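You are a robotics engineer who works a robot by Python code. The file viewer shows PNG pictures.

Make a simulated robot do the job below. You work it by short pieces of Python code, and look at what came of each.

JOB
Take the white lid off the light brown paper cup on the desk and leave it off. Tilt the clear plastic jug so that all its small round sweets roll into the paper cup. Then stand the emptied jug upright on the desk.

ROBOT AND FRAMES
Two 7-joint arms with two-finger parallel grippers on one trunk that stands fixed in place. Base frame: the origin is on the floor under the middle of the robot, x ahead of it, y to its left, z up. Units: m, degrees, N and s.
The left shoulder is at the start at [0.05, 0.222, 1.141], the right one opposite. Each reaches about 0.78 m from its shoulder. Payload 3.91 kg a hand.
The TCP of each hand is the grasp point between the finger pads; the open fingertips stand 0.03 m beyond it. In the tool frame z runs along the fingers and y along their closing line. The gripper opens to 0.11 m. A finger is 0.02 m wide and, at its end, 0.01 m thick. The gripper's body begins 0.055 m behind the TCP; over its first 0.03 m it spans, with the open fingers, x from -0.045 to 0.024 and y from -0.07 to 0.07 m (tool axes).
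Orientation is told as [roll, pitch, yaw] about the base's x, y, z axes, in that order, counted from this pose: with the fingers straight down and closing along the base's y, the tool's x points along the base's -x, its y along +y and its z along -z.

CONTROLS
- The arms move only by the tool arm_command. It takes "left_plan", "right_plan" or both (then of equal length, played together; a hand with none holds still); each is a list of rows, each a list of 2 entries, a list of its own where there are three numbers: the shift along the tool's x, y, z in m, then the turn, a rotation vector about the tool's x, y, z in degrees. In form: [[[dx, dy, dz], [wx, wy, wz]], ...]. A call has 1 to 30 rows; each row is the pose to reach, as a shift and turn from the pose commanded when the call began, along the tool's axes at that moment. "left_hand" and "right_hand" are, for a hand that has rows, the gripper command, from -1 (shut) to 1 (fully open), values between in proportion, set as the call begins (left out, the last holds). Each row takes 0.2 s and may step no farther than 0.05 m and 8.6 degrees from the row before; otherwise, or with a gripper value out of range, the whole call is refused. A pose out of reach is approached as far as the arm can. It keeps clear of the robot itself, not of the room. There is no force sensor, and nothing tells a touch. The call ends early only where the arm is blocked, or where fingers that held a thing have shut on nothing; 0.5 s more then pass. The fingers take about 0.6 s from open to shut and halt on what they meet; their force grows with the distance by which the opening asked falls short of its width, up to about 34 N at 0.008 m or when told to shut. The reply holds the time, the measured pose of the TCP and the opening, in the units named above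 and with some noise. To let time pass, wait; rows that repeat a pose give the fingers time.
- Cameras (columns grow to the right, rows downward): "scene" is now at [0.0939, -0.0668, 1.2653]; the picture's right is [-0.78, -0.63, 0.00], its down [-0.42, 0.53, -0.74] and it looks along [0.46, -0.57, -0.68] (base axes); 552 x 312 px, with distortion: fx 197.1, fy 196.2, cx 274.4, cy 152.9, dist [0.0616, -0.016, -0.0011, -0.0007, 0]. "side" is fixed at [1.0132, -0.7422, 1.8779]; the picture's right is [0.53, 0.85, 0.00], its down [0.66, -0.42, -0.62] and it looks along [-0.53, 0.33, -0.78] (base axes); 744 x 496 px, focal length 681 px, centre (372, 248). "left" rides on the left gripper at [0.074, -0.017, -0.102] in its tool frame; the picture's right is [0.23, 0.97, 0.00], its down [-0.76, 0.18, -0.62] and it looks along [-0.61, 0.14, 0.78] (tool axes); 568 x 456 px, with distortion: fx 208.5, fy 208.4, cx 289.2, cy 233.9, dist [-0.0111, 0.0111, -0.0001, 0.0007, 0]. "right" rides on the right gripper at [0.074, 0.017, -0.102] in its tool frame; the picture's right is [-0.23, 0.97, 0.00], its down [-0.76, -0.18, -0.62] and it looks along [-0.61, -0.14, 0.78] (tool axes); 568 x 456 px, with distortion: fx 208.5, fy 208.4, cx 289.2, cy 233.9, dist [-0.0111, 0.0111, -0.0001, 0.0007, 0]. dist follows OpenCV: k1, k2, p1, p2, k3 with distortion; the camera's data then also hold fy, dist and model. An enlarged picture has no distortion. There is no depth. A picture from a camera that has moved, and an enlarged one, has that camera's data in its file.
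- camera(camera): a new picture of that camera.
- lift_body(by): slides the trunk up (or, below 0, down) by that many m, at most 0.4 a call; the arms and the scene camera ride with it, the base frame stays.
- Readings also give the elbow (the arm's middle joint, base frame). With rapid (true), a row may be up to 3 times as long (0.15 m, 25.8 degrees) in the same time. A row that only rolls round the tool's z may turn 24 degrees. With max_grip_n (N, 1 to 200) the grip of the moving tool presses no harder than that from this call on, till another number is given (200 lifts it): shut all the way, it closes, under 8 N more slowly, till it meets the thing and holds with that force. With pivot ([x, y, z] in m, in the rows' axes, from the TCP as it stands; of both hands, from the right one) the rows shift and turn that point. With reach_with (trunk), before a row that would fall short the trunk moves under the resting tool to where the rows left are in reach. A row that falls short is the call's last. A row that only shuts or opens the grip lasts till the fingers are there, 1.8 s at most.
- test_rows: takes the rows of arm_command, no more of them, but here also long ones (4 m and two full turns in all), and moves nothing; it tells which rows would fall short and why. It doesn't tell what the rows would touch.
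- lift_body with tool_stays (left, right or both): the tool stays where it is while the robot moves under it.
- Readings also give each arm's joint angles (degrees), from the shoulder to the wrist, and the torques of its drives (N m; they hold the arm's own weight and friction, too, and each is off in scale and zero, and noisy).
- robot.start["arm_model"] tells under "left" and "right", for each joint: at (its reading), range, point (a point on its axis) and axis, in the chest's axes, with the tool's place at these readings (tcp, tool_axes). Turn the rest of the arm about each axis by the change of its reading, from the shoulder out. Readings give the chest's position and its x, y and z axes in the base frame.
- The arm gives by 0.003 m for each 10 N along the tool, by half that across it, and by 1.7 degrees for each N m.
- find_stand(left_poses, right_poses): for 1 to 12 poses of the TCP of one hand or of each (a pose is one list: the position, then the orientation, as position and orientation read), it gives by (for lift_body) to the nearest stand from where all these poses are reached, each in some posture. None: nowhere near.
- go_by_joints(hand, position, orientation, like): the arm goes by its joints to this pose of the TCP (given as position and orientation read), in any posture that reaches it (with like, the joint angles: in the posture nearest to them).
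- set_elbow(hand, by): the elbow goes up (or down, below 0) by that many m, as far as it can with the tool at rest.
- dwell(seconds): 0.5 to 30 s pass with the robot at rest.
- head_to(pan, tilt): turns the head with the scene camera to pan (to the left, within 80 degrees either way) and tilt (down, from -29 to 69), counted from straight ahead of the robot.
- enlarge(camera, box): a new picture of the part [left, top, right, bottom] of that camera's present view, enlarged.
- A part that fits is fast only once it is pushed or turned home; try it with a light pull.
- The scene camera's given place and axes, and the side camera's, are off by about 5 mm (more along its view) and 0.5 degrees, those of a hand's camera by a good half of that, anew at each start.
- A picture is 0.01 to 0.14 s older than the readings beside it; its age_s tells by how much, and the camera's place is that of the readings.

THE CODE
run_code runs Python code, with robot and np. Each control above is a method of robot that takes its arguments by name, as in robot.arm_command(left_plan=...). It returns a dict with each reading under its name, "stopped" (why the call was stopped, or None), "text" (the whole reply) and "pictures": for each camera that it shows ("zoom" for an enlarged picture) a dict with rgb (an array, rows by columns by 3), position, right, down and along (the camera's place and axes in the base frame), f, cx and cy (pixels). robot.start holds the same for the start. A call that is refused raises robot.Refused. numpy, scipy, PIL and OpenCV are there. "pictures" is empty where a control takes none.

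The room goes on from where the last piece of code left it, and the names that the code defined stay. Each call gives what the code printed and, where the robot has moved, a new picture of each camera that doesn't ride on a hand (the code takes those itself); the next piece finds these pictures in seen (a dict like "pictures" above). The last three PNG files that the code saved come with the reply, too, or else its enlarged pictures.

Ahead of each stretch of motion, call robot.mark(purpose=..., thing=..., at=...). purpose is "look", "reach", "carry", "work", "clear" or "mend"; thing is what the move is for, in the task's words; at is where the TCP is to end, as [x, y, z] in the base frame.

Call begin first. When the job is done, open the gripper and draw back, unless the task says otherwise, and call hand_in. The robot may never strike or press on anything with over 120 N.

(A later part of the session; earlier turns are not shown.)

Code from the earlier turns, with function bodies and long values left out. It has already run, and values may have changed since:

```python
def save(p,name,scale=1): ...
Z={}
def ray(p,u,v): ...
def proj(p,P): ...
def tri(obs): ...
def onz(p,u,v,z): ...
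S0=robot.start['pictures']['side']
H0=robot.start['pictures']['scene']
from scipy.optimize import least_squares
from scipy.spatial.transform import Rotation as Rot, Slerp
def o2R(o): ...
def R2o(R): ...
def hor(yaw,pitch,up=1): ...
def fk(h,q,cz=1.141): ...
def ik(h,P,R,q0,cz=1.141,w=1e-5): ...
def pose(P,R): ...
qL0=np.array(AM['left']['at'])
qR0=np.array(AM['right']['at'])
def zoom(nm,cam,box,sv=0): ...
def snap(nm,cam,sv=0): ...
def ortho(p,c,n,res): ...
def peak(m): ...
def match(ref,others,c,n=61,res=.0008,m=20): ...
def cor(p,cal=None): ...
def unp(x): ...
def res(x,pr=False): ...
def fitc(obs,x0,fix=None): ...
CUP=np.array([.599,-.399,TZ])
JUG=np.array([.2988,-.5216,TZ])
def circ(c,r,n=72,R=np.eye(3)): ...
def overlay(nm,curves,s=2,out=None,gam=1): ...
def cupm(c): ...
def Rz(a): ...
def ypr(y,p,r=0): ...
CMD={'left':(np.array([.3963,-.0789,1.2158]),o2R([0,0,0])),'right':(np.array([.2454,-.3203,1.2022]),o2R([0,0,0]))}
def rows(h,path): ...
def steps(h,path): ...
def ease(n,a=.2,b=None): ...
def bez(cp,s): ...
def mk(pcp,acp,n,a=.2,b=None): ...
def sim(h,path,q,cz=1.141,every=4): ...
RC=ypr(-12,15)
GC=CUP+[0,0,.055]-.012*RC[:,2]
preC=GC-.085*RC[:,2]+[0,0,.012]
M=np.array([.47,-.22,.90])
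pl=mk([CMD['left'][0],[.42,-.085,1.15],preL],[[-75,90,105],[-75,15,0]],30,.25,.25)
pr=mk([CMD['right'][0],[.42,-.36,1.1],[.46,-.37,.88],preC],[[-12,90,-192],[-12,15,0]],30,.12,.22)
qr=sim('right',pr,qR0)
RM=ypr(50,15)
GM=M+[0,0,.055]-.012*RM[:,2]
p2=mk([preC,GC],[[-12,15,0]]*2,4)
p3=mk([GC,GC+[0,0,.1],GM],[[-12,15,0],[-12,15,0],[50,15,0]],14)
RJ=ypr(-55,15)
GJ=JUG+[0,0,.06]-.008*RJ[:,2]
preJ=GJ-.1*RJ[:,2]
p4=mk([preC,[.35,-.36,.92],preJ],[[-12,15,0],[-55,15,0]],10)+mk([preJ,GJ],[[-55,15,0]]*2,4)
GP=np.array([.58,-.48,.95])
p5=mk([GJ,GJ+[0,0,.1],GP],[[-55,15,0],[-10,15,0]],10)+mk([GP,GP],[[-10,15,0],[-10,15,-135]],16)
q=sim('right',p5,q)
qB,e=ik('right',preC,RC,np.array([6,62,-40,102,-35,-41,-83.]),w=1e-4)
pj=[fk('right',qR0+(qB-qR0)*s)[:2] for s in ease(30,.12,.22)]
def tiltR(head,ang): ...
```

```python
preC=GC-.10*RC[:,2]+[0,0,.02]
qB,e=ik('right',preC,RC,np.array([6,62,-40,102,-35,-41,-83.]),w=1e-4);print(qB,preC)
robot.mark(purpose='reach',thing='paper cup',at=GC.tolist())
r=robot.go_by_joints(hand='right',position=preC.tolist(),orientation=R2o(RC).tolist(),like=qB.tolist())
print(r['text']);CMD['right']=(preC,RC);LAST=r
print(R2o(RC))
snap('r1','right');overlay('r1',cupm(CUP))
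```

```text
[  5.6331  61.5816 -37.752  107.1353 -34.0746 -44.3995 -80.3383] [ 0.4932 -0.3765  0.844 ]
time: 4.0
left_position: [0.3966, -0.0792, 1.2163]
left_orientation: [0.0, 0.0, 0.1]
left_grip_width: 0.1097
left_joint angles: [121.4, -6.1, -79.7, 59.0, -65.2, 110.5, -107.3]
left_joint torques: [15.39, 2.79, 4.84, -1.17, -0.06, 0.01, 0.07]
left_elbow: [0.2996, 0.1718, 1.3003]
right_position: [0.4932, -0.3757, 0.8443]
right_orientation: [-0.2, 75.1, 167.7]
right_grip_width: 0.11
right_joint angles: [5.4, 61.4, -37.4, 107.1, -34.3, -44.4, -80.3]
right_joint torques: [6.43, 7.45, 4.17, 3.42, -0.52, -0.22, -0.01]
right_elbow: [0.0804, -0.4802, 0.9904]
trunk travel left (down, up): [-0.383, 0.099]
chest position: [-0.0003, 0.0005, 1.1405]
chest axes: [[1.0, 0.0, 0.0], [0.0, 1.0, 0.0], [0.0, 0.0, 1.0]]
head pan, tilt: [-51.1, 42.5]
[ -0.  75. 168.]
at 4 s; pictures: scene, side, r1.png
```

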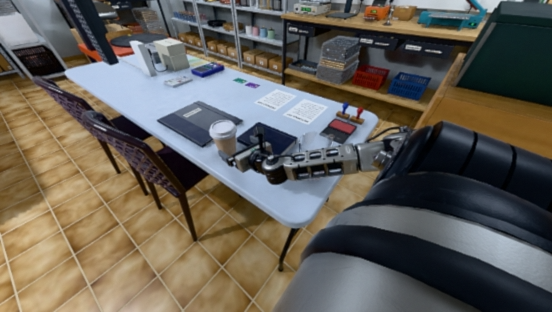

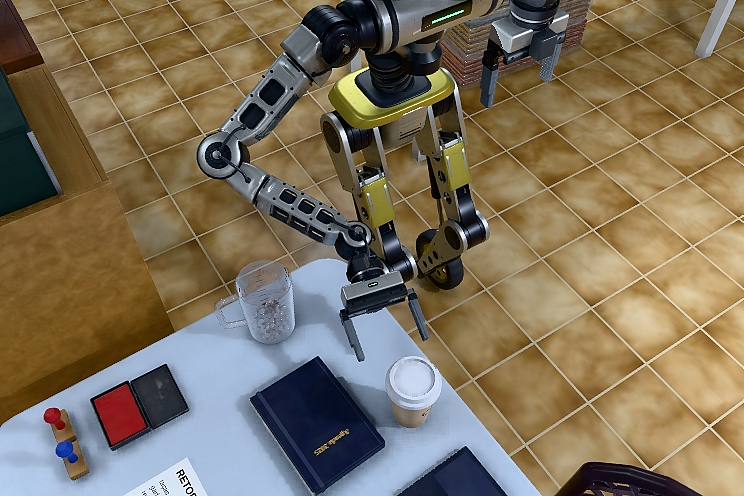

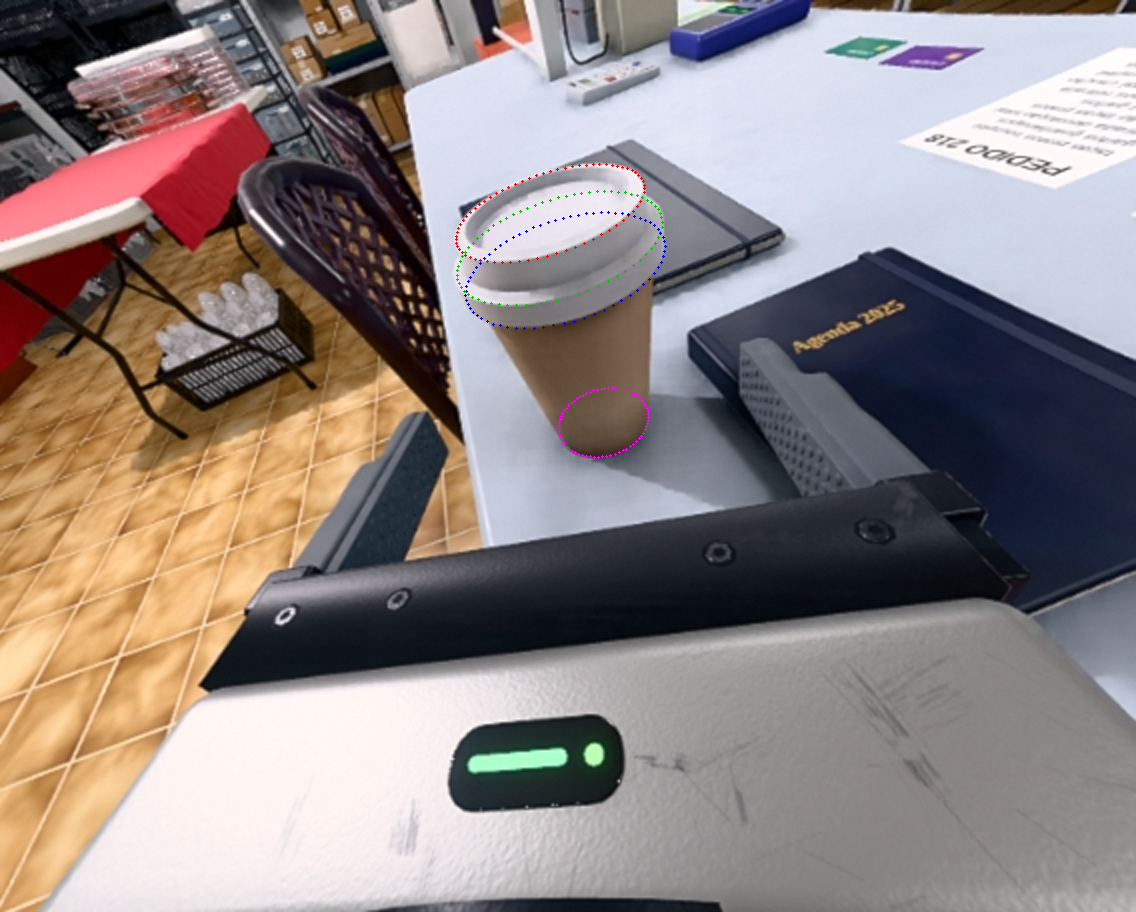

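```python
HG=.048
GC=CUP+[0,0,HG]-.012*RC[:,2]
qr=np.array(LAST['right_joint angles'])
p2=mk([preC,GC-.05*RC[:,2],GC],[[-12,15,0]]*2,7,.2,.4)
for M,yr,yl in [(np.array([.45,-.17,.90]),30,-90),(np.array([.45,-.2,.88]),25,-90),(np.array([.42,-.17,.90]),35,-88)]:
    print(M,yr,yl)
    RM=ypr(yr,15);GM=M+[0,0,HG]-.012*RM[:,2]
    p3=mk([GC,GC+[0,0,.12],GM],[[-12,15,0],[-12,15,0],[yr,15,0]],20)
    q=sim('right',p2+p3,qr,every=6)
    RL=ypr(yl,15);GL=M+[0,0,.12]-.016*RL[:,2];preL=GL-.09*RL[:,2]
    pl=mk([CMD['left'][0],[.44,-.04,1.15],preL],[[yl,90,180+yl],[yl,15,0]],20,.25,.25)
    print(steps('left',pl));ql=sim('left',pl+mk([preL,GL],[[yl,15,0]]*2,5),qL0,every=6)
    print(robot.test_rows(right_plan=rows('right',p2+p3),left_plan=rows('left',[CMD['left']]*7+pl))['text'])
```

```text
[ 0.45 -0.17  0.9 ] 30 -90
0 [  7.  60. -38. 105. -35. -43. -81.] 0.0 [ 0.0839 -0.474   0.9846]
6 [ 21.  45. -40.  76. -41. -28. -80.] 0.0 [ 0.1449 -0.4217  0.9405]
12 [ 23.  53. -44.  89. -27. -33. -88.] 0.0 [ 0.1379 -0.4527  0.9733]
18 [ 23.  65. -47. 111. -18. -34. -94.] 0.0 [ 0.1163 -0.4869  1.0204]
24 [  26.   71.  -53.  131.  -12.  -28. -103.] 0.0 [ 0.1099 -0.4979  1.0439]
26 [  27.   71.  -54.  132.  -11.  -28. -105.] 0.0 [ 0.1117 -0.4973  1.0436]
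(np.float64(0.013030113261467653), np.float64(7.808786500989967))
0 [ 121.   -6.  -80.   59.  -65.  110. -107.] 0.0 [0.2998 0.1724 1.2963]
6 [111.  12. -78.  80. -65.  87. -79.] 0.0001 [0.3242 0.2652 1.2503]
12 [ 92.  29. -77.  97. -66.  55. -53.] 0.0 [0.3205 0.3472 1.1539]
18 [ 71.  31. -73.  98. -57.  36. -51.] 0.0 [0.3018 0.3607 1.061 ]
24 [ 72.  17. -78.  88. -62.  29. -48.] 0.0 [0.3271 0.2894 1.0532]
every row is in reach
[ 0.45 -0.2   0.88] 25 -90
0 [  7.  60. -38. 105. -35. -43. -81.] 0.0 [ 0.0839 -0.474   0.9846]
6 [ 21.  45. -40.  76. -41. -28. -80.] 0.0 [ 0.1449 -0.4217  0.9405]
12 [ 23.  53. -44.  89. -28. -33. -88.] 0.0 [ 0.1378 -0.4523  0.9726]
18 [ 21.  65. -46. 110. -20. -34. -92.] 0.0 [ 0.1132 -0.4863  1.0174]
24 [ 18.  72. -49. 129. -21. -29. -95.] 0.0 [ 0.0952 -0.5004  1.0434]
26 [ 18.  72. -50. 131. -21. -29. -96.] 0.0 [ 0.0949 -0.5006  1.0435]
(np.float64(0.015841428560024597), np.float64(7.808786500989967))
0 [ 121.   -6.  -80.   59.  -65.  110. -107.] 0.0 [0.2998 0.1724 1.2963]
6 [111.  12. -78.  80. -65.  87. -79.] 0.0001 [0.3248 0.2632 1.2497]
12 [ 91.  26. -78.  96. -68.  53. -52.] 0.0 [0.3254 0.3364 1.1506]
18 [ 70.  26. -74.  95. -60.  34. -50.] 0.0 [0.3098 0.3369 1.0497]
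24 [ 69.  11. -79.  83. -64.  28. -50.] 0.0 [0.3281 0.2604 1.0401]
every row is in reach
[ 0.42 -0.17  0.9 ] 35 -88
0 [  7.  60. -38. 105. -35. -43. -81.] 0.0 [ 0.0839 -0.474   0.9846]
6 [ 21.  45. -40.  76. -41. -28. -80.] 0.0 [ 0.1449 -0.4217  0.9405]
12 [ 23.  54. -44.  90. -27. -33. -88.] 0.0 [ 0.1363 -0.454   0.9741]
18 [ 21.  68. -46. 113. -20. -32. -91.] 0.0 [ 0.1071 -0.4926  1.0286]
24 [ 20.  76. -50. 134. -19. -23. -97.] 0.0 [ 0.0909 -0.5075  1.0641]
26 [ 20.  76. -51. 135. -18. -22. -99.] 0.0 [ 0.0918 -0.5075  1.0645]
(np.float64(0.012909208667700147), np.float64(7.911630502508579))
0 [ 121.   -6.  -80.   59.  -65.  110. -107.] 0.0 [0.2998 0.1725 1.2963]
6 [111.  12. -78.  82. -66.  86. -77.] 0.0001 [0.3234 0.2674 1.2515]
12 [ 93.  30. -78. 102. -69.  52. -47.] 0.0 [0.3163 0.3557 1.158 ]
18 [ 72.  35. -77. 108. -64.  29. -40.] 0.0 [0.2939 0.378  1.0686]
24 [ 74.  20. -84.  97. -72.  21. -34.] 0.0 [0.3269 0.3043 1.0661]
every row is in reach
at 4 s; pictures: scene, side
```

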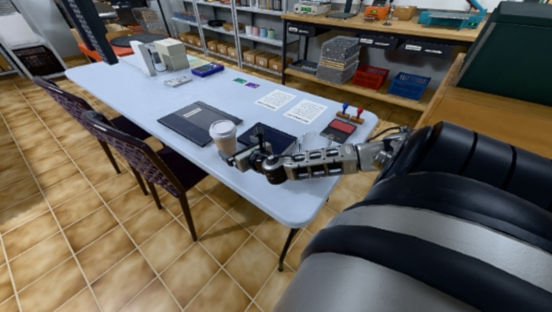

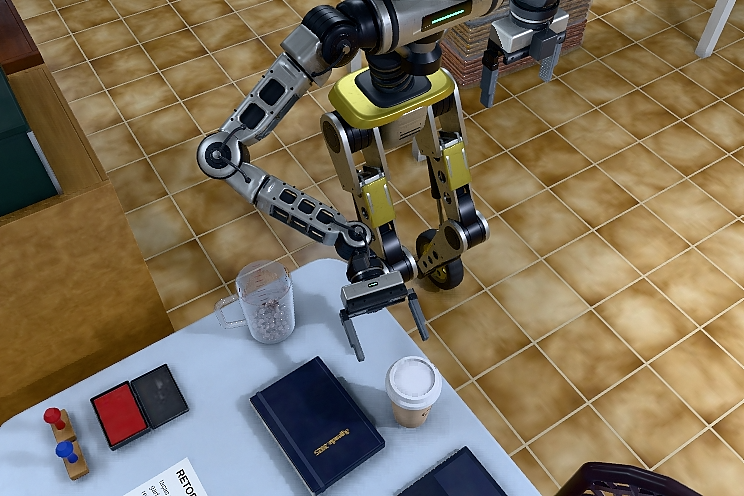

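```python
def brief(r,hs=('left','right')):
    print('t',r['time'],'stopped',r['stopped'],'chest',r['chest position'][2])
    for h in hs:
        P=np.array(r[h+'_position']);R=o2R(r[h+'_orientation'])
        print(h,P,'err',(P-CMD[h][0])*1000,np.round(Rot.from_matrix(R@CMD[h][1].T).as_rotvec(degrees=True),1),'w',r[h+'_grip_width'],'q',r[h+'_joint angles'],'elb',r[h+'_elbow'],'tq',r[h+'_joint torques'])
def go(left=None,right=None,**kw):
    global LAST
    a={}
    if left is not None: a['left_plan']=rows('left',left)
    if right is not None: a['right_plan']=rows('right',right)
    r=robot.arm_command(**a,**kw);LAST=r
    if left is not None: CMD['left']=left[-1]
    if right is not None: CMD['right']=right[-1]
    brief(r,[h for h,p in (('left',left),('right',right)) if p is not None])
    if r['stopped']: print(r['text'])
    return r
robot.mark(purpose='reach',thing='paper cup',at=GC.tolist())
r=go(right=p2)
if not r['stopped']:
    r=go(right=[CMD['right']],right_hand=-1,max_grip_n=9)
print(r['text'])
snap('r2','right');overlay('r2',cupm(CUP))
zoom('s2','side',[334,320,484,440]);overlay('s2',cupm(CUP),1.5);
```

```text
t 5.7 stopped None chest 1.1405
right [ 0.5877 -0.3968  0.7906] err [ 0.0378 -0.2099 -0.5058] [ 0.  -0.1 -0. ] w 0.11 q [21.1, 44.3, -40.1, 75.7, -41.6, -27.7, -80.0] elb [0.1409, -0.4225, 0.938] tq [9.14, 6.73, 3.79, 3.76, -0.28, -0.21, -0.01]
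t 8.7 stopped None chest 1.1405
right [ 0.5876 -0.3967  0.7906] err [-0.0622 -0.1099 -0.5058] [ 0.  -0.1  0.1] w 0.0719 q [21.1, 44.3, -40.1, 75.7, -41.6, -27.7, -80.1] elb [0.1409, -0.4225, 0.938] tq [8.92, 6.49, 4.04, 3.52, -0.42, -0.15, 0.04]
time: 8.7
left_position: [0.3966, -0.0793, 1.2163]
left_orientation: [0.0, 0.0, 0.1]
left_grip_width: 0.1097
left_joint angles: [121.4, -6.1, -79.7, 59.0, -65.2, 110.5, -107.3]
left_joint torques: [14.96, 3.49, 5.17, -0.99, -0.01, 0.05, 0.06]
left_elbow: [0.2996, 0.1718, 1.3003]
right_position: [0.5876, -0.3967, 0.7906]
right_orientation: [-0.2, 75.1, 167.9]
right_grip_width: 0.0719
right_joint angles: [21.1, 44.3, -40.1, 75.7, -41.6, -27.7, -80.1]
right_joint torques: [8.92, 6.49, 4.04, 3.52, -0.42, -0.15, 0.04]
right_elbow: [0.1409, -0.4225, 0.938]
right joints allow a turn about the tool's z of: [360.0, -150.0]
trunk travel left (down, up): [-0.383, 0.099]
chest position: [-0.0003, 0.0005, 1.1405]
chest axes: [[1.0, 0.0, 0.0], [0.0, 1.0, 0.0], [0.0, 0.0, 1.0]]
head pan, tilt: [-51.1, 42.5]
at 9 s; pictures: scene, side, r2.png, s2.png
```

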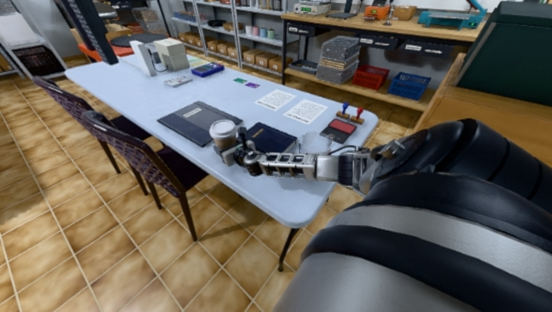

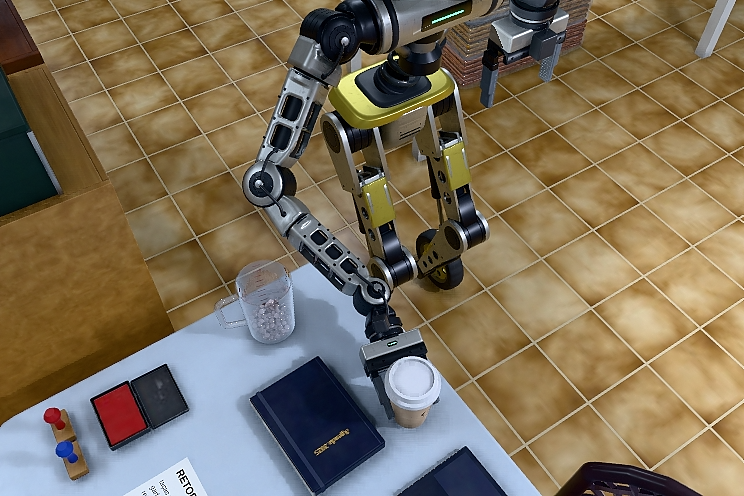

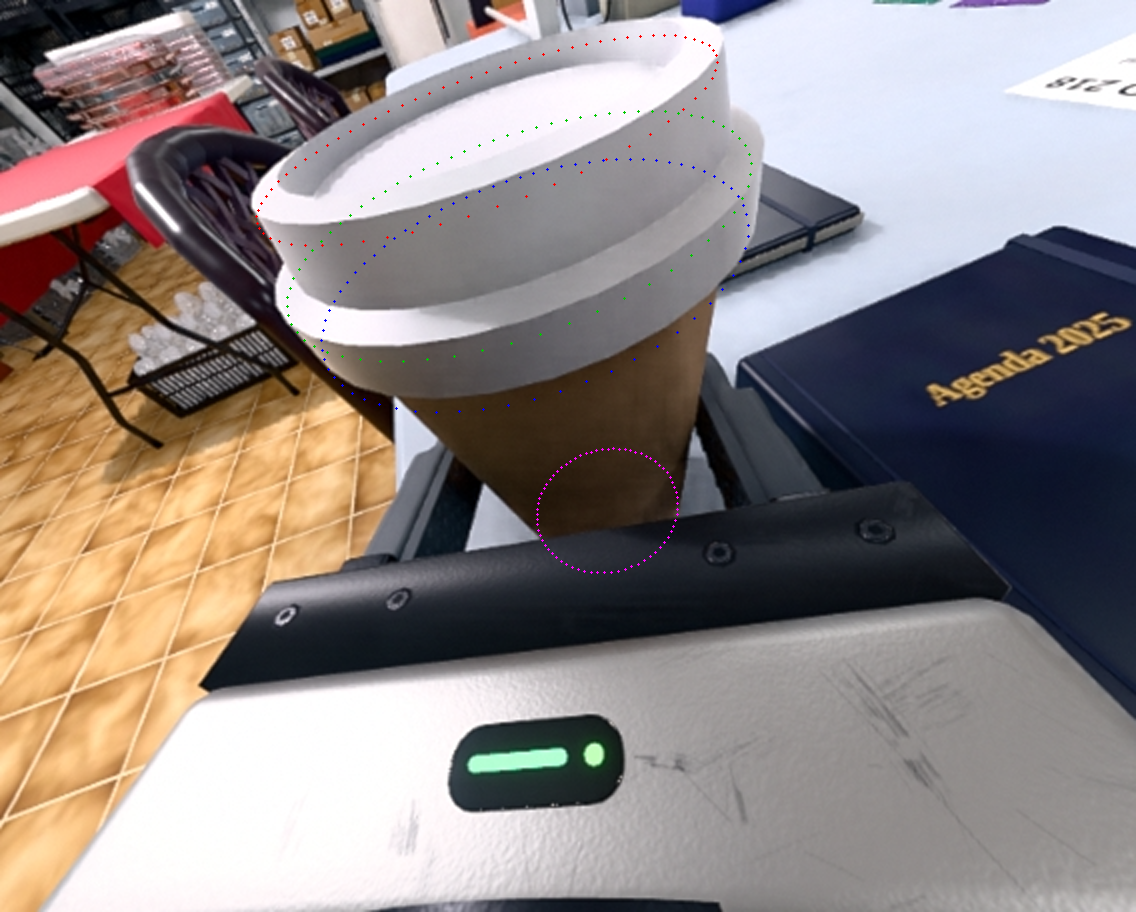

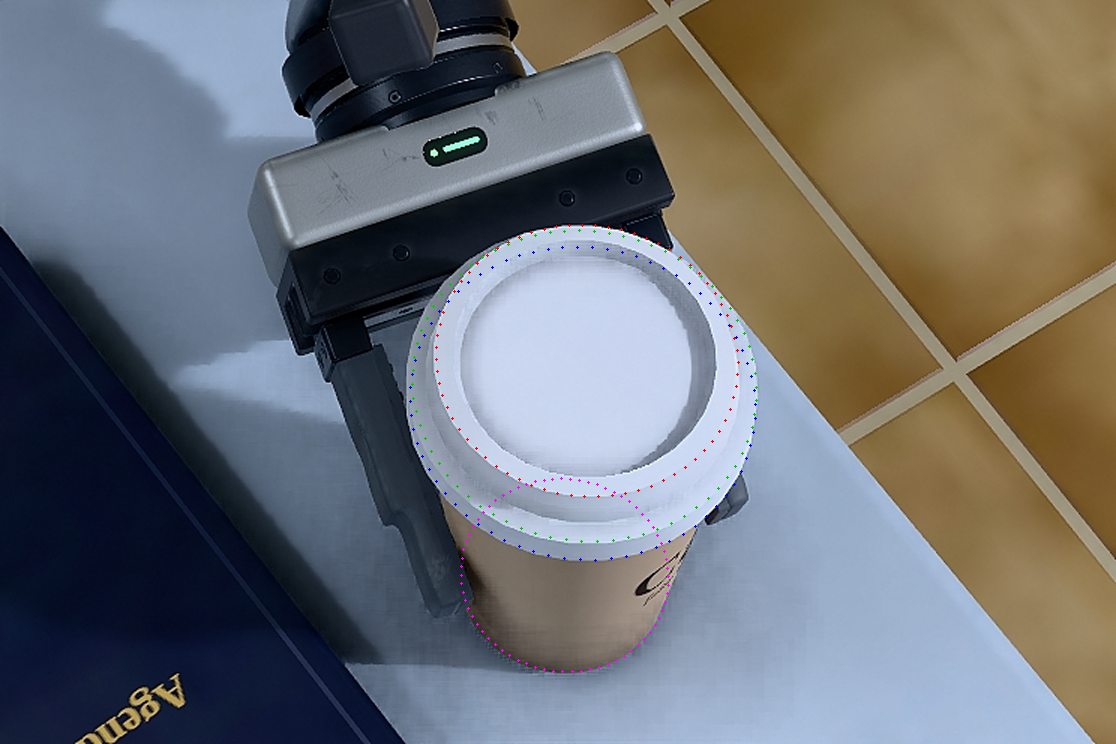

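```python
M=np.array([.45,-.2,.88]);yr=30;yl=-90
RM=ypr(yr,15);GM=M+[0,0,HG]-.012*RM[:,2]
p3=mk([GC,GC+[0,0,.12],GM],[[-12,15,0],[-12,15,0],[yr,15,0]],20)
RL=ypr(yl,15);GL=M+[0,0,.122]-.016*RL[:,2];preL=GL-.085*RL[:,2]
pl=mk([CMD['left'][0],[.44,-.04,1.15],preL],[[yl,90,180+yl],[yl,15,0]],20,.25,.25)
robot.mark(purpose='carry',thing='paper cup',at=GM.tolist())
r=go(left=pl,right=p3)
snap('l3','left');overlay('l3',cupm(M))
snap('r3','right')
u,v=proj(S0,M+[0,0,.08])[0];zoom('s3','side',[u-105,v-70,u+105,v+70]);overlay('s3',cupm(M),1.5)
u,v=proj(H0,M+[0,0,.08])[0];zoom('h3','scene',[u-90,v-50,u+90,v+50]);overlay('h3',cupm(M));
```

```text
t 13.1 stopped None chest 1.1412
left [ 0.4496 -0.1026  1.0275] err [-0.4    -0.1585 -0.6407] [ 0.2 -0.1 -0.1] w 0.1097 q [71.0, 25.8, -76.8, 94.1, -57.7, 32.1, -51.2] elb [0.3124, 0.3332, 1.0568] tq [16.87, -0.07, 7.48, 1.72, 0.36, -0.39, 0.03]
right [ 0.4394 -0.2066  0.9315] err [-0.5618 -0.8044  0.3942] [-0.  -0.1  0. ] w 0.0731 q [17.9, 73.9, -48.8, 128.4, -22.4, -20.7, -94.0] elb [0.0907, -0.5023, 1.0518] tq [5.25, 6.14, 4.5, 3.01, -0.37, 0.04, 0.09]
at 13 s; pictures: scene, side, l3.png, s3.png, h3.png
```

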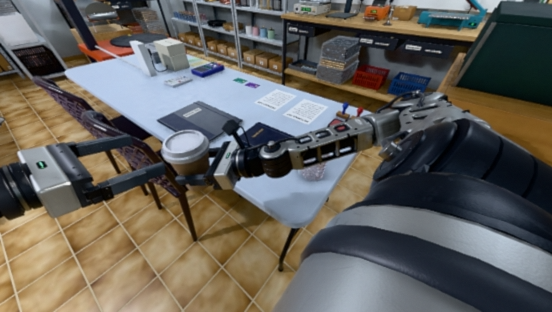

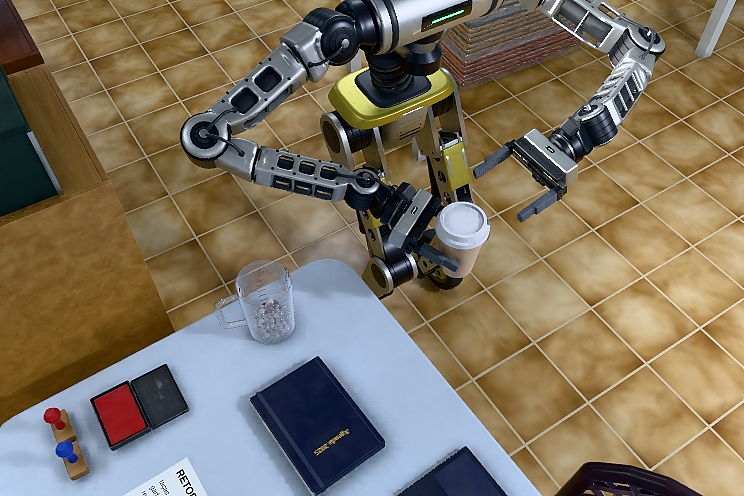

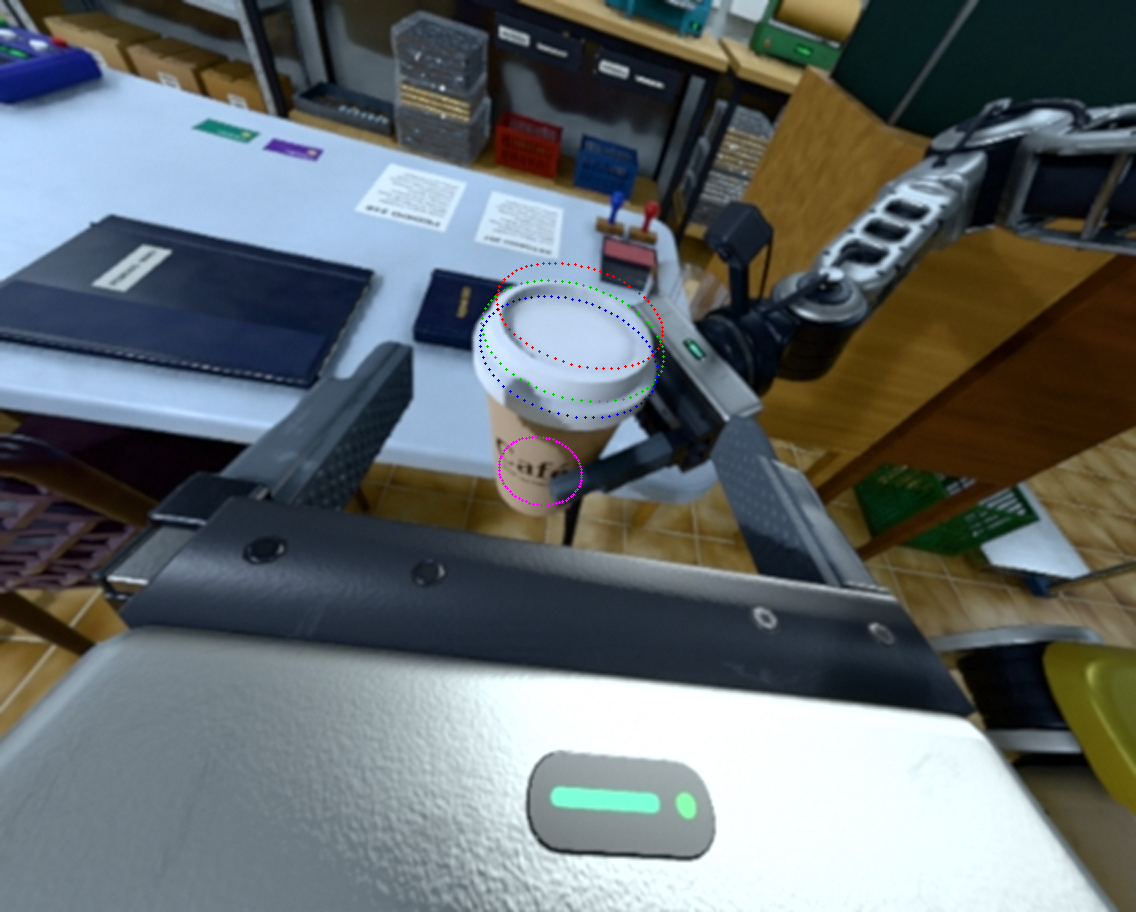

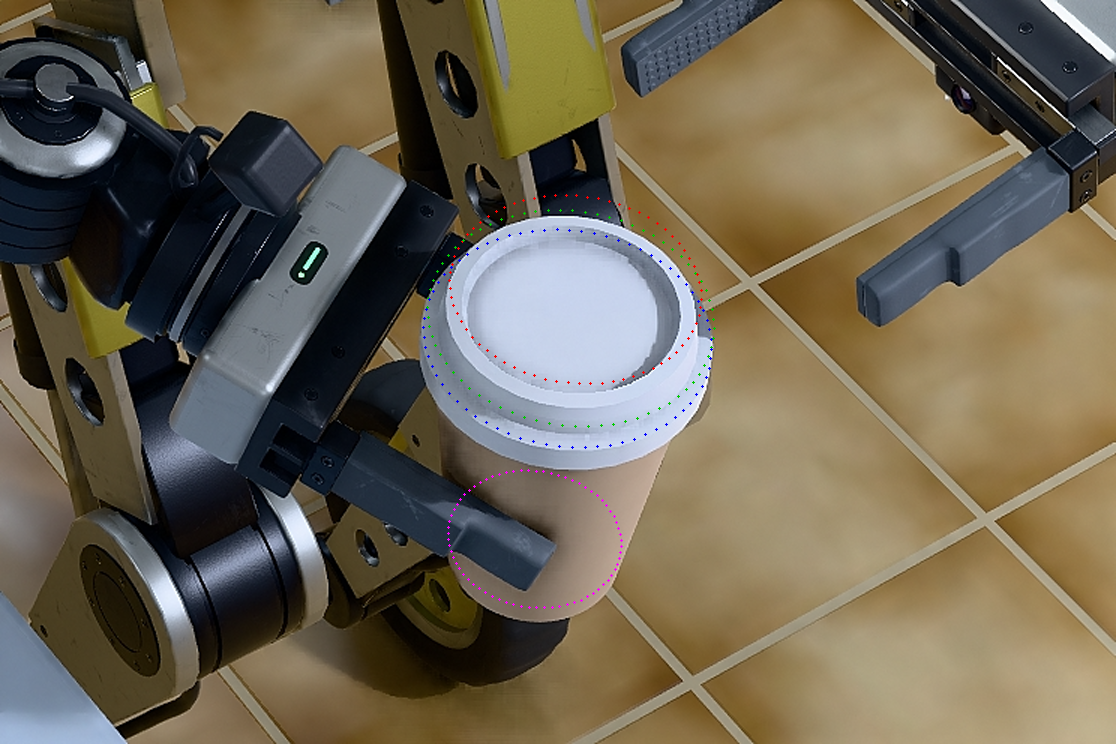

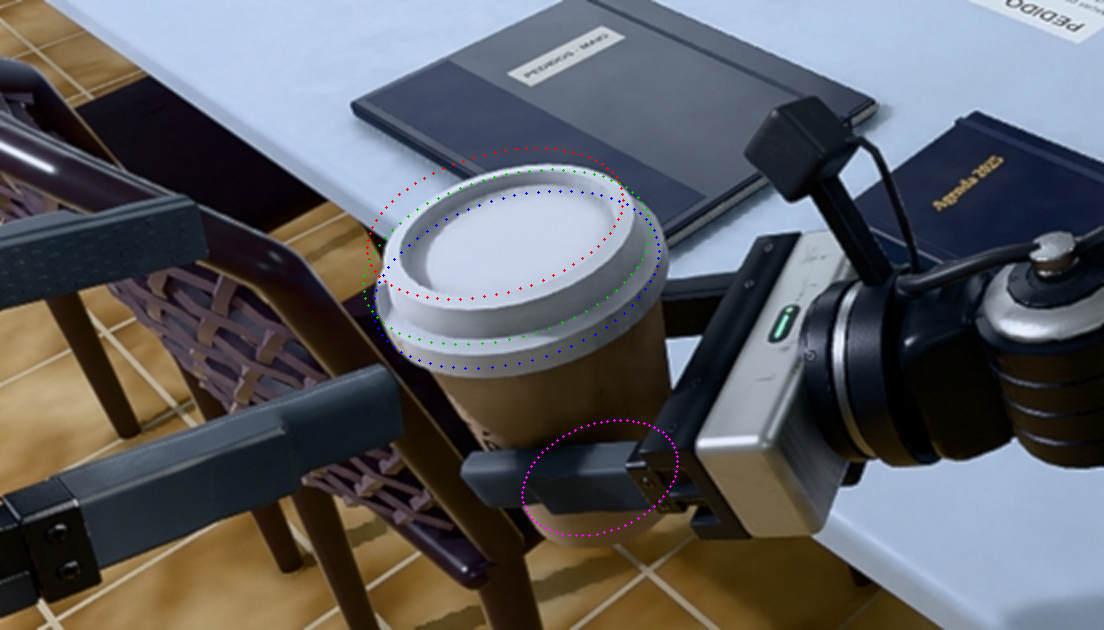

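```python
overlay('r3',cupm(M+[0,0,-.008]))
zoom('l3z','left',[215,120,385,270]);overlay('l3z',cupm(M+[0,0,-.008]))
overlay('s3',cupm(M+[0,0,-.008]),1.5)
t3=[('s3',1.5,[(446,300),(560,216),(698,320),(580,408),(480,372),(660,247)]),('h3',2,[(383,268),(550,163),(640,215),(470,309),(580,284),(440,196)])]
k3=[('s3',1.5,[(575,470),(480,444),(660,448),(435,400)]),('h3',2,[(475,378),(410,361),(570,358),(640,312)])]
b3=[('s3',1.5,[(530,621),(480,607),(585,607)]),('h3',2,[(585,547),(545,537),(640,533)])]
print(fitc(t3,[.45,-.2,1.0,.04]));print(fitc(k3,[.45,-.2,.98,.046],{3:.0465}));print(fitc(b3,[.45,-.2,.87,.03],{3:.030}))
```

```text
(array([ 0.4507, -0.2024,  1.0033,  0.0402]), array([-1.4,  0.1,  1.5,  0.9, -0.4,  1.8, -0.2,  0.1,  2. , -2.4,  0.2,
       -2.3]))
(array([ 0.4527, -0.202 ,  0.9805,  0.0465]), array([ 0. , -0.1,  0.2, -0.2,  0.2,  0.4,  0.1, -0.4, -0.1]))
(array([ 0.4495, -0.2008,  0.8719,  0.03  ]), array([ 0. , -0. ,  0.5, -0.4, -0.2,  0.7, -0.2]))
at 13 s; pictures: r3.png, l3z.png, s3.png
```

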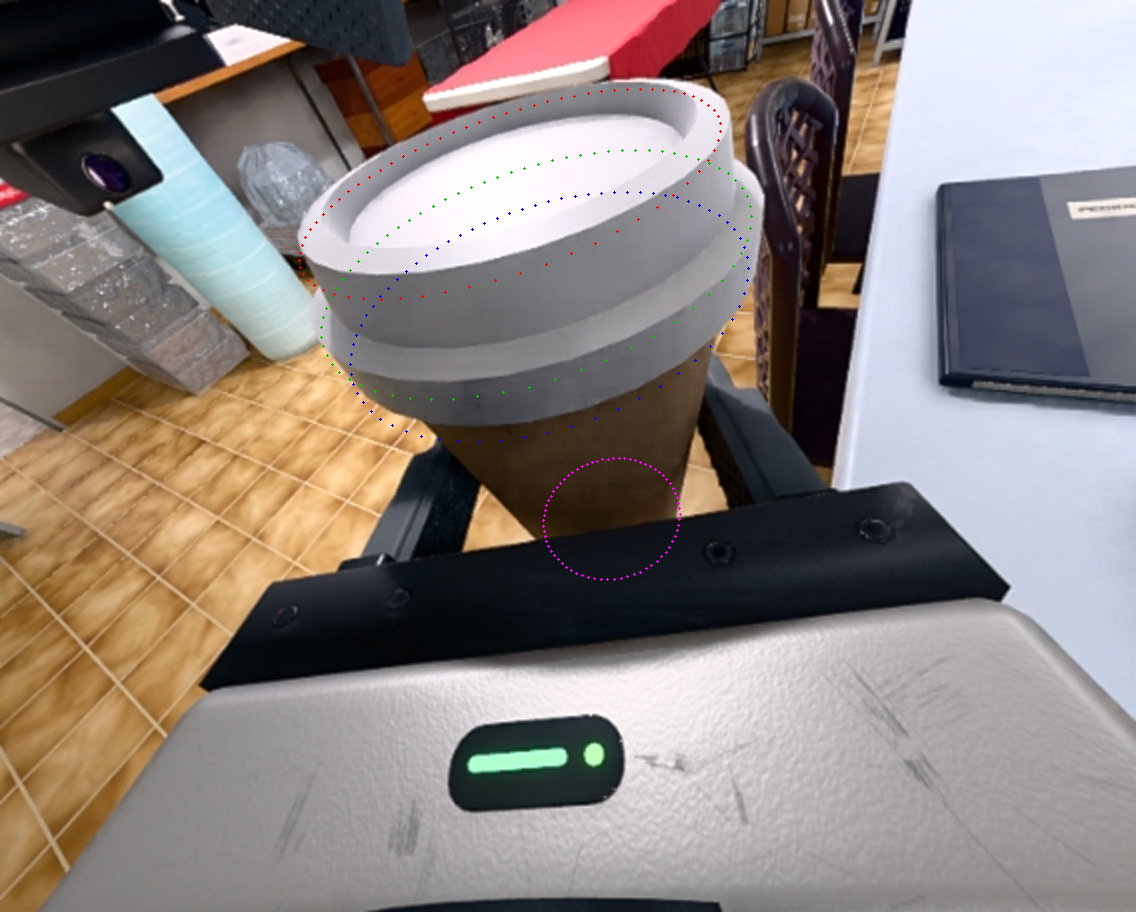

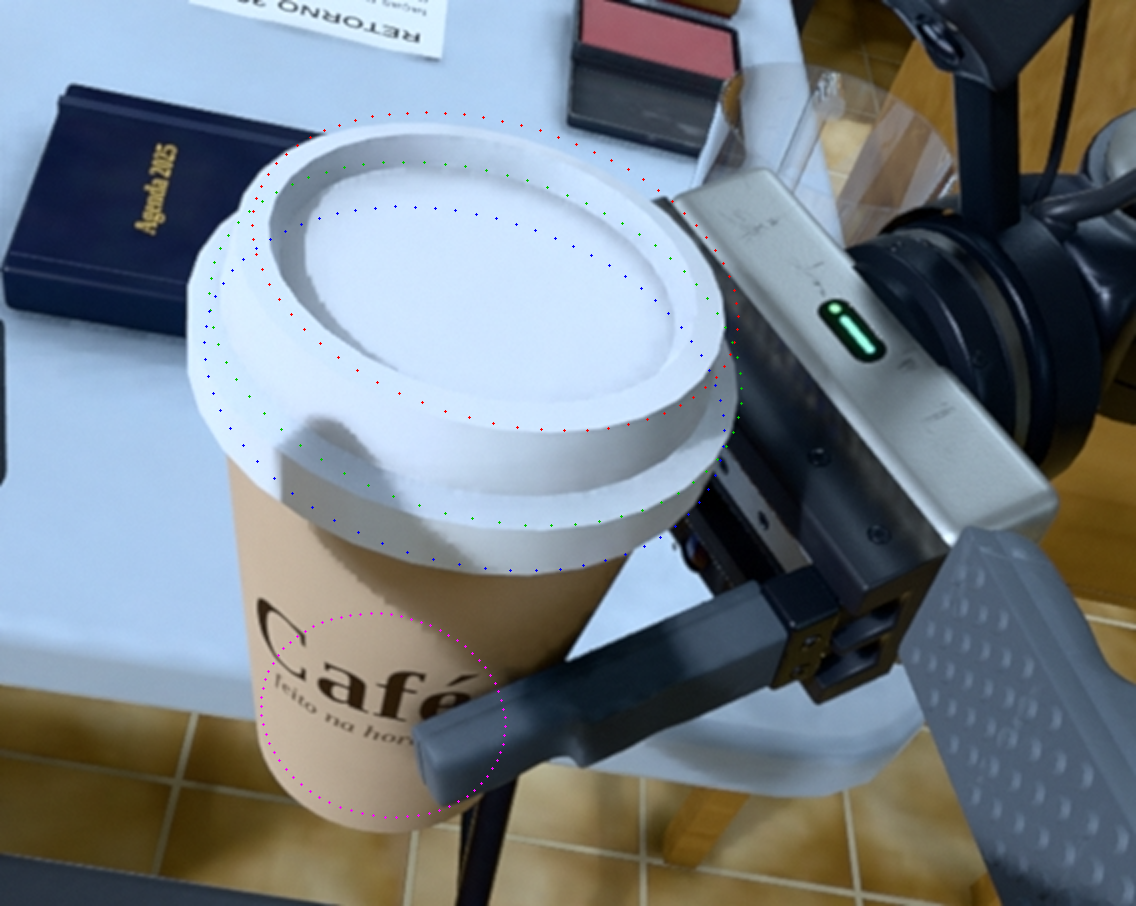

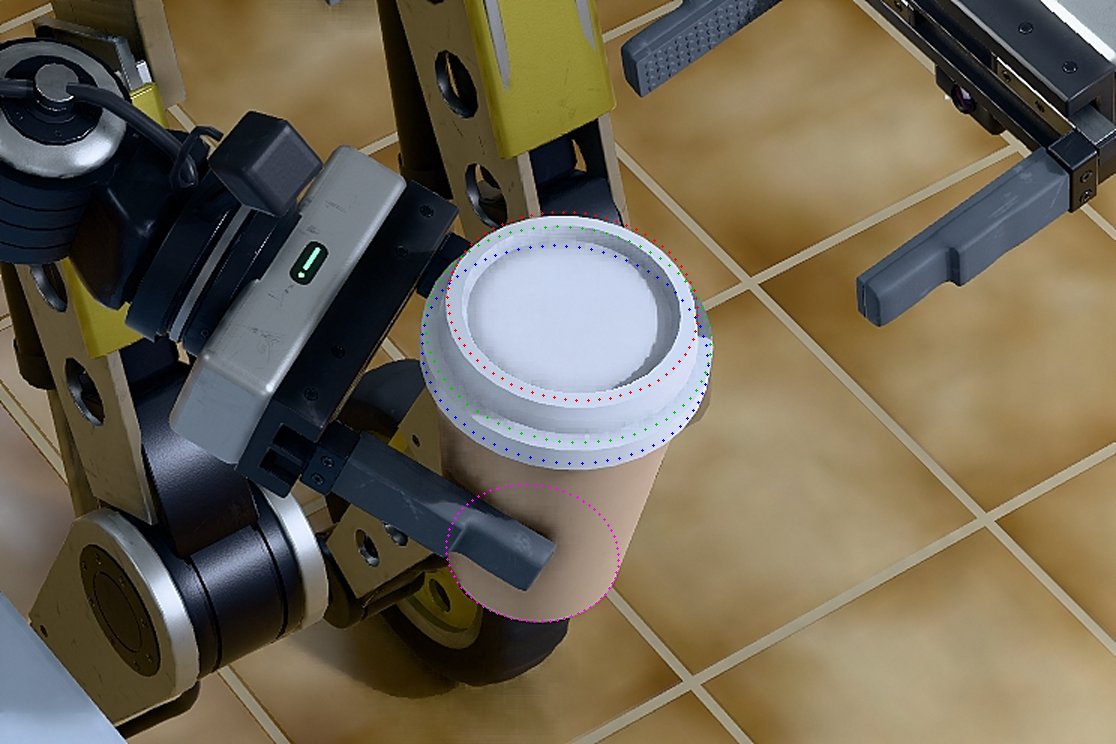

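```python
def cdist(p,C,uv):
    q=proj(p,C);a=q[:-1];b=q[1:];d=b-a
    t=np.clip(((uv-a)*d).sum(1)/(d*d).sum(1),0,1);n=a+t[:,None]*d-uv
    L=np.linalg.norm(n,axis=1);i=np.argmin(L)
    sg=np.sign(d[i,0]*n[i,1]-d[i,1]*n[i,0])
    return sg*L[i]/p['f']*((C[i]-p['position'])@p['along'])
def fitbody(obs,c0,Rb=np.eye(3),tw=0.):
    def res(x):
        R=Rot.from_rotvec(Rb@np.array([x[3],x[4],0])).as_matrix()@Rb;out=[]
        for (h,r),ob in obs:
            C=circ(x[:3]+R[:,2]*h,r,181,R)
            for nm,s,pp in ob:
                p=cor(Z[nm])
                out+=[cdist(p,C,np.array(uv)/s) for uv in pp]
        return np.r_[out,tw*x[3:]]
    s=least_squares(res,np.r_[c0,0,0],diff_step=None);return s.x[:3],np.degrees(s.x[3:]),np.round(s.fun*1000,1)
tl=[('l3z',2,[(240,228),(420,123),(725,320),(560,430),(350,372),(620,185),(680,405),(300,142)])]
kl=[('l3z',2,[(520,576),(380,552),(280,503),(205,415),(630,552),(700,495)])]
bl=[('l3z',2,[(380,833),(300,803),(258,740),(450,820)])]
kt=[('l3z',2,[(530,526),(410,509),(280,445),(620,516)])]
print('left',fitbody([((.1317,.040),tl),((.108,.0465),kl),((0,.03),bl)],M+[0,0,-.008]))
print('fixed',fitbody([((.1317,.040),t3),((.108,.0465),k3),((0,.03),b3)],M+[0,0,-.008]))
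print('all',fitbody([((.1317,.040),t3+tl),((.108,.0465),k3+kl),((0,.03),b3+bl)],M+[0,0,-.008]))
print(fitc(t3+tl,[.45,-.2,1.0,.04]),fitc(k3+kl,[.45,-.2,.98,.046]),fitc(b3+bl,[.45,-.2,.87,.03]))
def meas(h,r=None):
    r=r or LAST;return np.array(r[h+'_position']),o2R(r[h+'_orientation'])
def pads(h,w=None):
    P,R=meas(h);w=(LAST[h+'_grip_width']/2+.001) if w is None else w;o=[]
    for s in(-1,1):
        o+=[[x,s*w,.03] for x in np.linspace(-.01,.01,6)]+[[x,s*w,z] for x in(-.01,.01) for z in np.linspace(-.03,.03,10)]
    return P+np.array(o)@R.T
overlay('s3',[pads('left'),pads('right')],1.5);overlay('h3',[pads('left'),pads('right')]+cupm(M+[.002,-.002,-.008]));overlay('r3',[pads('left'),pads('right')],gam=.6)
print(robot.camera(camera='left').get('time'))
```

```text
left (array([ 0.4505, -0.1955,  0.8712]), array([1.4434, 0.5752]), array([ 0.2, -0.1,  0.3,  0.3,  0.7,  0.7, -0.6, -0.6, -0.1, -0. , -0.4,
       -0.2,  0.1, -0.1,  0. ,  0.2,  0.2, -0.1,  0. ,  0. ]))
fixed (array([ 0.4491, -0.2003,  0.8719]), array([0.8994, 1.0322]), array([ 0.6,  0.1, -1.1, -0. ,  0.4, -1.1,  0.4, -0.5, -2.8,  0.2, -1.5,
        1.3,  0. ,  0.3, -0.7,  0.5,  0.1, -0. ,  1. ,  1.4, -0.1, -0.5,
        0.3,  0.2, -0.4,  0.1,  0. ,  0. ]))
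all (array([ 0.4503, -0.198 ,  0.8706]), array([1.3614, 0.6343]), array([-0.5, -0.5, -0.1,  0.5,  0.3, -0.7,  1.6, -2.1, -3.6,  1.6, -0.5,
        0.7, -0.3,  0.6,  0. , -0.8, -0.4,  1.3, -1.6, -0.2,  0.5,  0.2,
        0.3, -0.2,  1.6,  1.6,  2.1,  1.8, -1.5, -1.3, -1.7, -1.2, -1.1,
       -0.9,  0.3, -1.3,  1.9,  1.8,  2.2,  0.4, -1.8, -1.6, -0.8, -1.6,
        0. ,  0. ]))
(array([ 0.4515, -0.2014,  1.002 ,  0.04  ]), array([ 0.1,  1.6,  0.6,  0. , -0. ,  2. , -0.9,  2.5,  3.3, -3.9, -0.3,
       -1. ,  0.6, -2.4,  0. , -0.1, -0.2, -3. ,  1.1, -0.2])) (array([ 0.4528, -0.2004,  0.9816,  0.0483]), array([-0.1,  0.8, -1.5,  0.5, -1.4, -2.7, -1.1, -0.3,  1.8,  1.4,  1.3,
       -0.5,  1.2,  0.5])) (array([ 0.45  , -0.199 ,  0.8747,  0.0326]), array([ 0.1,  1.2, -2.1, -1.7, -2.6, -0.1,  2.3,  1.9, -0.2,  1.2]))
None
at 13 s; pictures: s3.png, h3.png, r3.png
```

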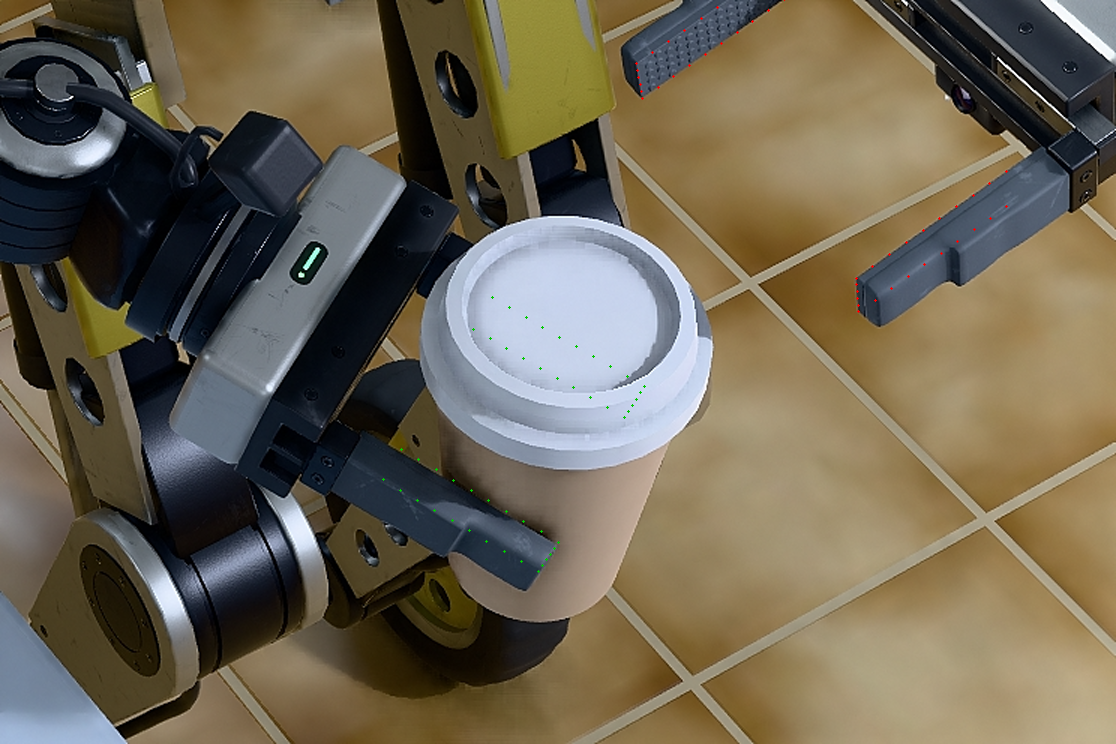

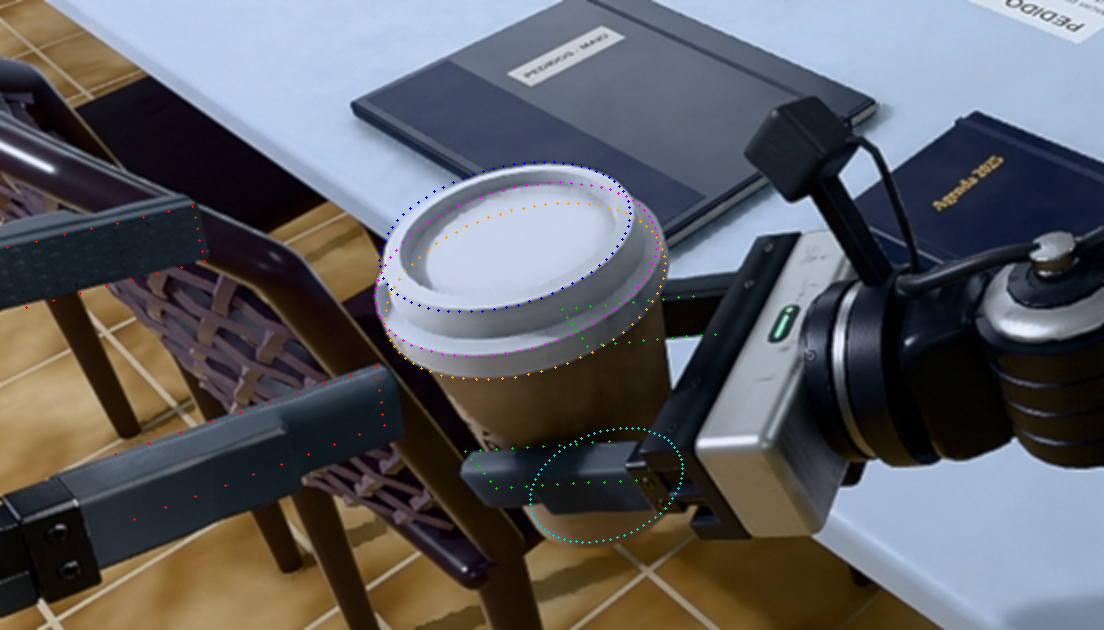

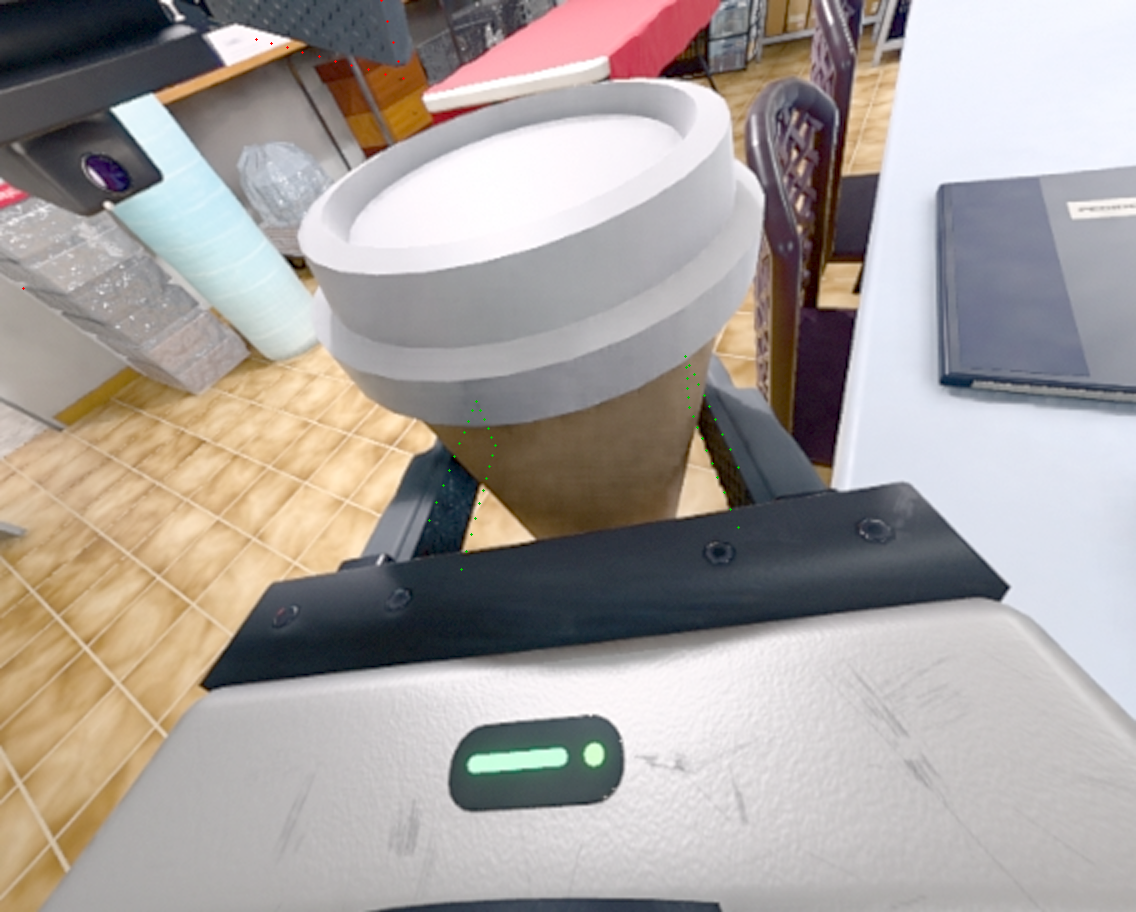

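```python
from scipy.spatial import cKDTree
def box(lo,hi,st=.004):
    g=np.meshgrid(*[np.linspace(a,b,max(2,int(abs(b-a)/st)+1)) for a,b in zip(lo,hi)]);return np.stack([x.ravel() for x in g],1)
def handpts(h,P,R,w):
    s=1 if h=='right' else -1;w=w/2+.001
    o=[box([-.024,-.065,-.12],[.024,.065,-.055]),box([-.045,-.02,-.11],[-.02,.02,-.055]),box([.055,.017*s-.02,-.135],[.105,.017*s+.02,-.085]),box([-.04,-.04,-.22],[.04,.04,-.12],.006)]
    for sg in(-1,1): o+=[box([-.01,sg*w,0],[.01,sg*(w+.01),.03],.002),box([-.01,sg*w,-.075],[.01,sg*(w+.015),0.002],.003)]
    return P+np.vstack(o)@R.T
def gap(a,b): return cKDTree(a).query(b)[0].min()
LIDC=np.array([.452,-.200,.992]);GL=LIDC-.016*RL[:,2]
hr=handpts('right',*meas('right'),.073)
g=[gap(hr,handpts('left',GL+[0,0,dz],RL,.11)) for dz in(0,.02,.04)];print(g)
if min(g)>.008:
    robot.mark(purpose='reach',thing='white lid',at=GL.tolist())
    r=go(left=mk([CMD['left'][0],GL-.05*RL[:,2],GL],[[yl,15,0]]*2,7,.2,.4))
    snap('l4','left',2)
    u,v=proj(H0,M+[0,0,.1])[0];zoom('h4','scene',[u-60,v-35,u+60,v+35],2)
    snap('r4','right',2)
```

```text
[np.float64(0.009331817818144591), np.float64(0.020450507529239294), np.float64(0.017506573482796477)]
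t 14.8 stopped None chest 1.1412
left [ 0.4515 -0.1854  0.9945] err [-0.5    -0.8548 -1.6411] [ 0.2 -0.1 -0. ] w 0.1097 q [69.3, 10.9, -80.0, 81.5, -61.2, 27.9, -52.4] elb [0.3269, 0.2586, 1.0381] tq [16.78, -1.26, 6.92, 1.92, 0.21, -0.43, 0.08]
at 15 s; pictures: scene, side, l4.png, h4.png, r4.png
```

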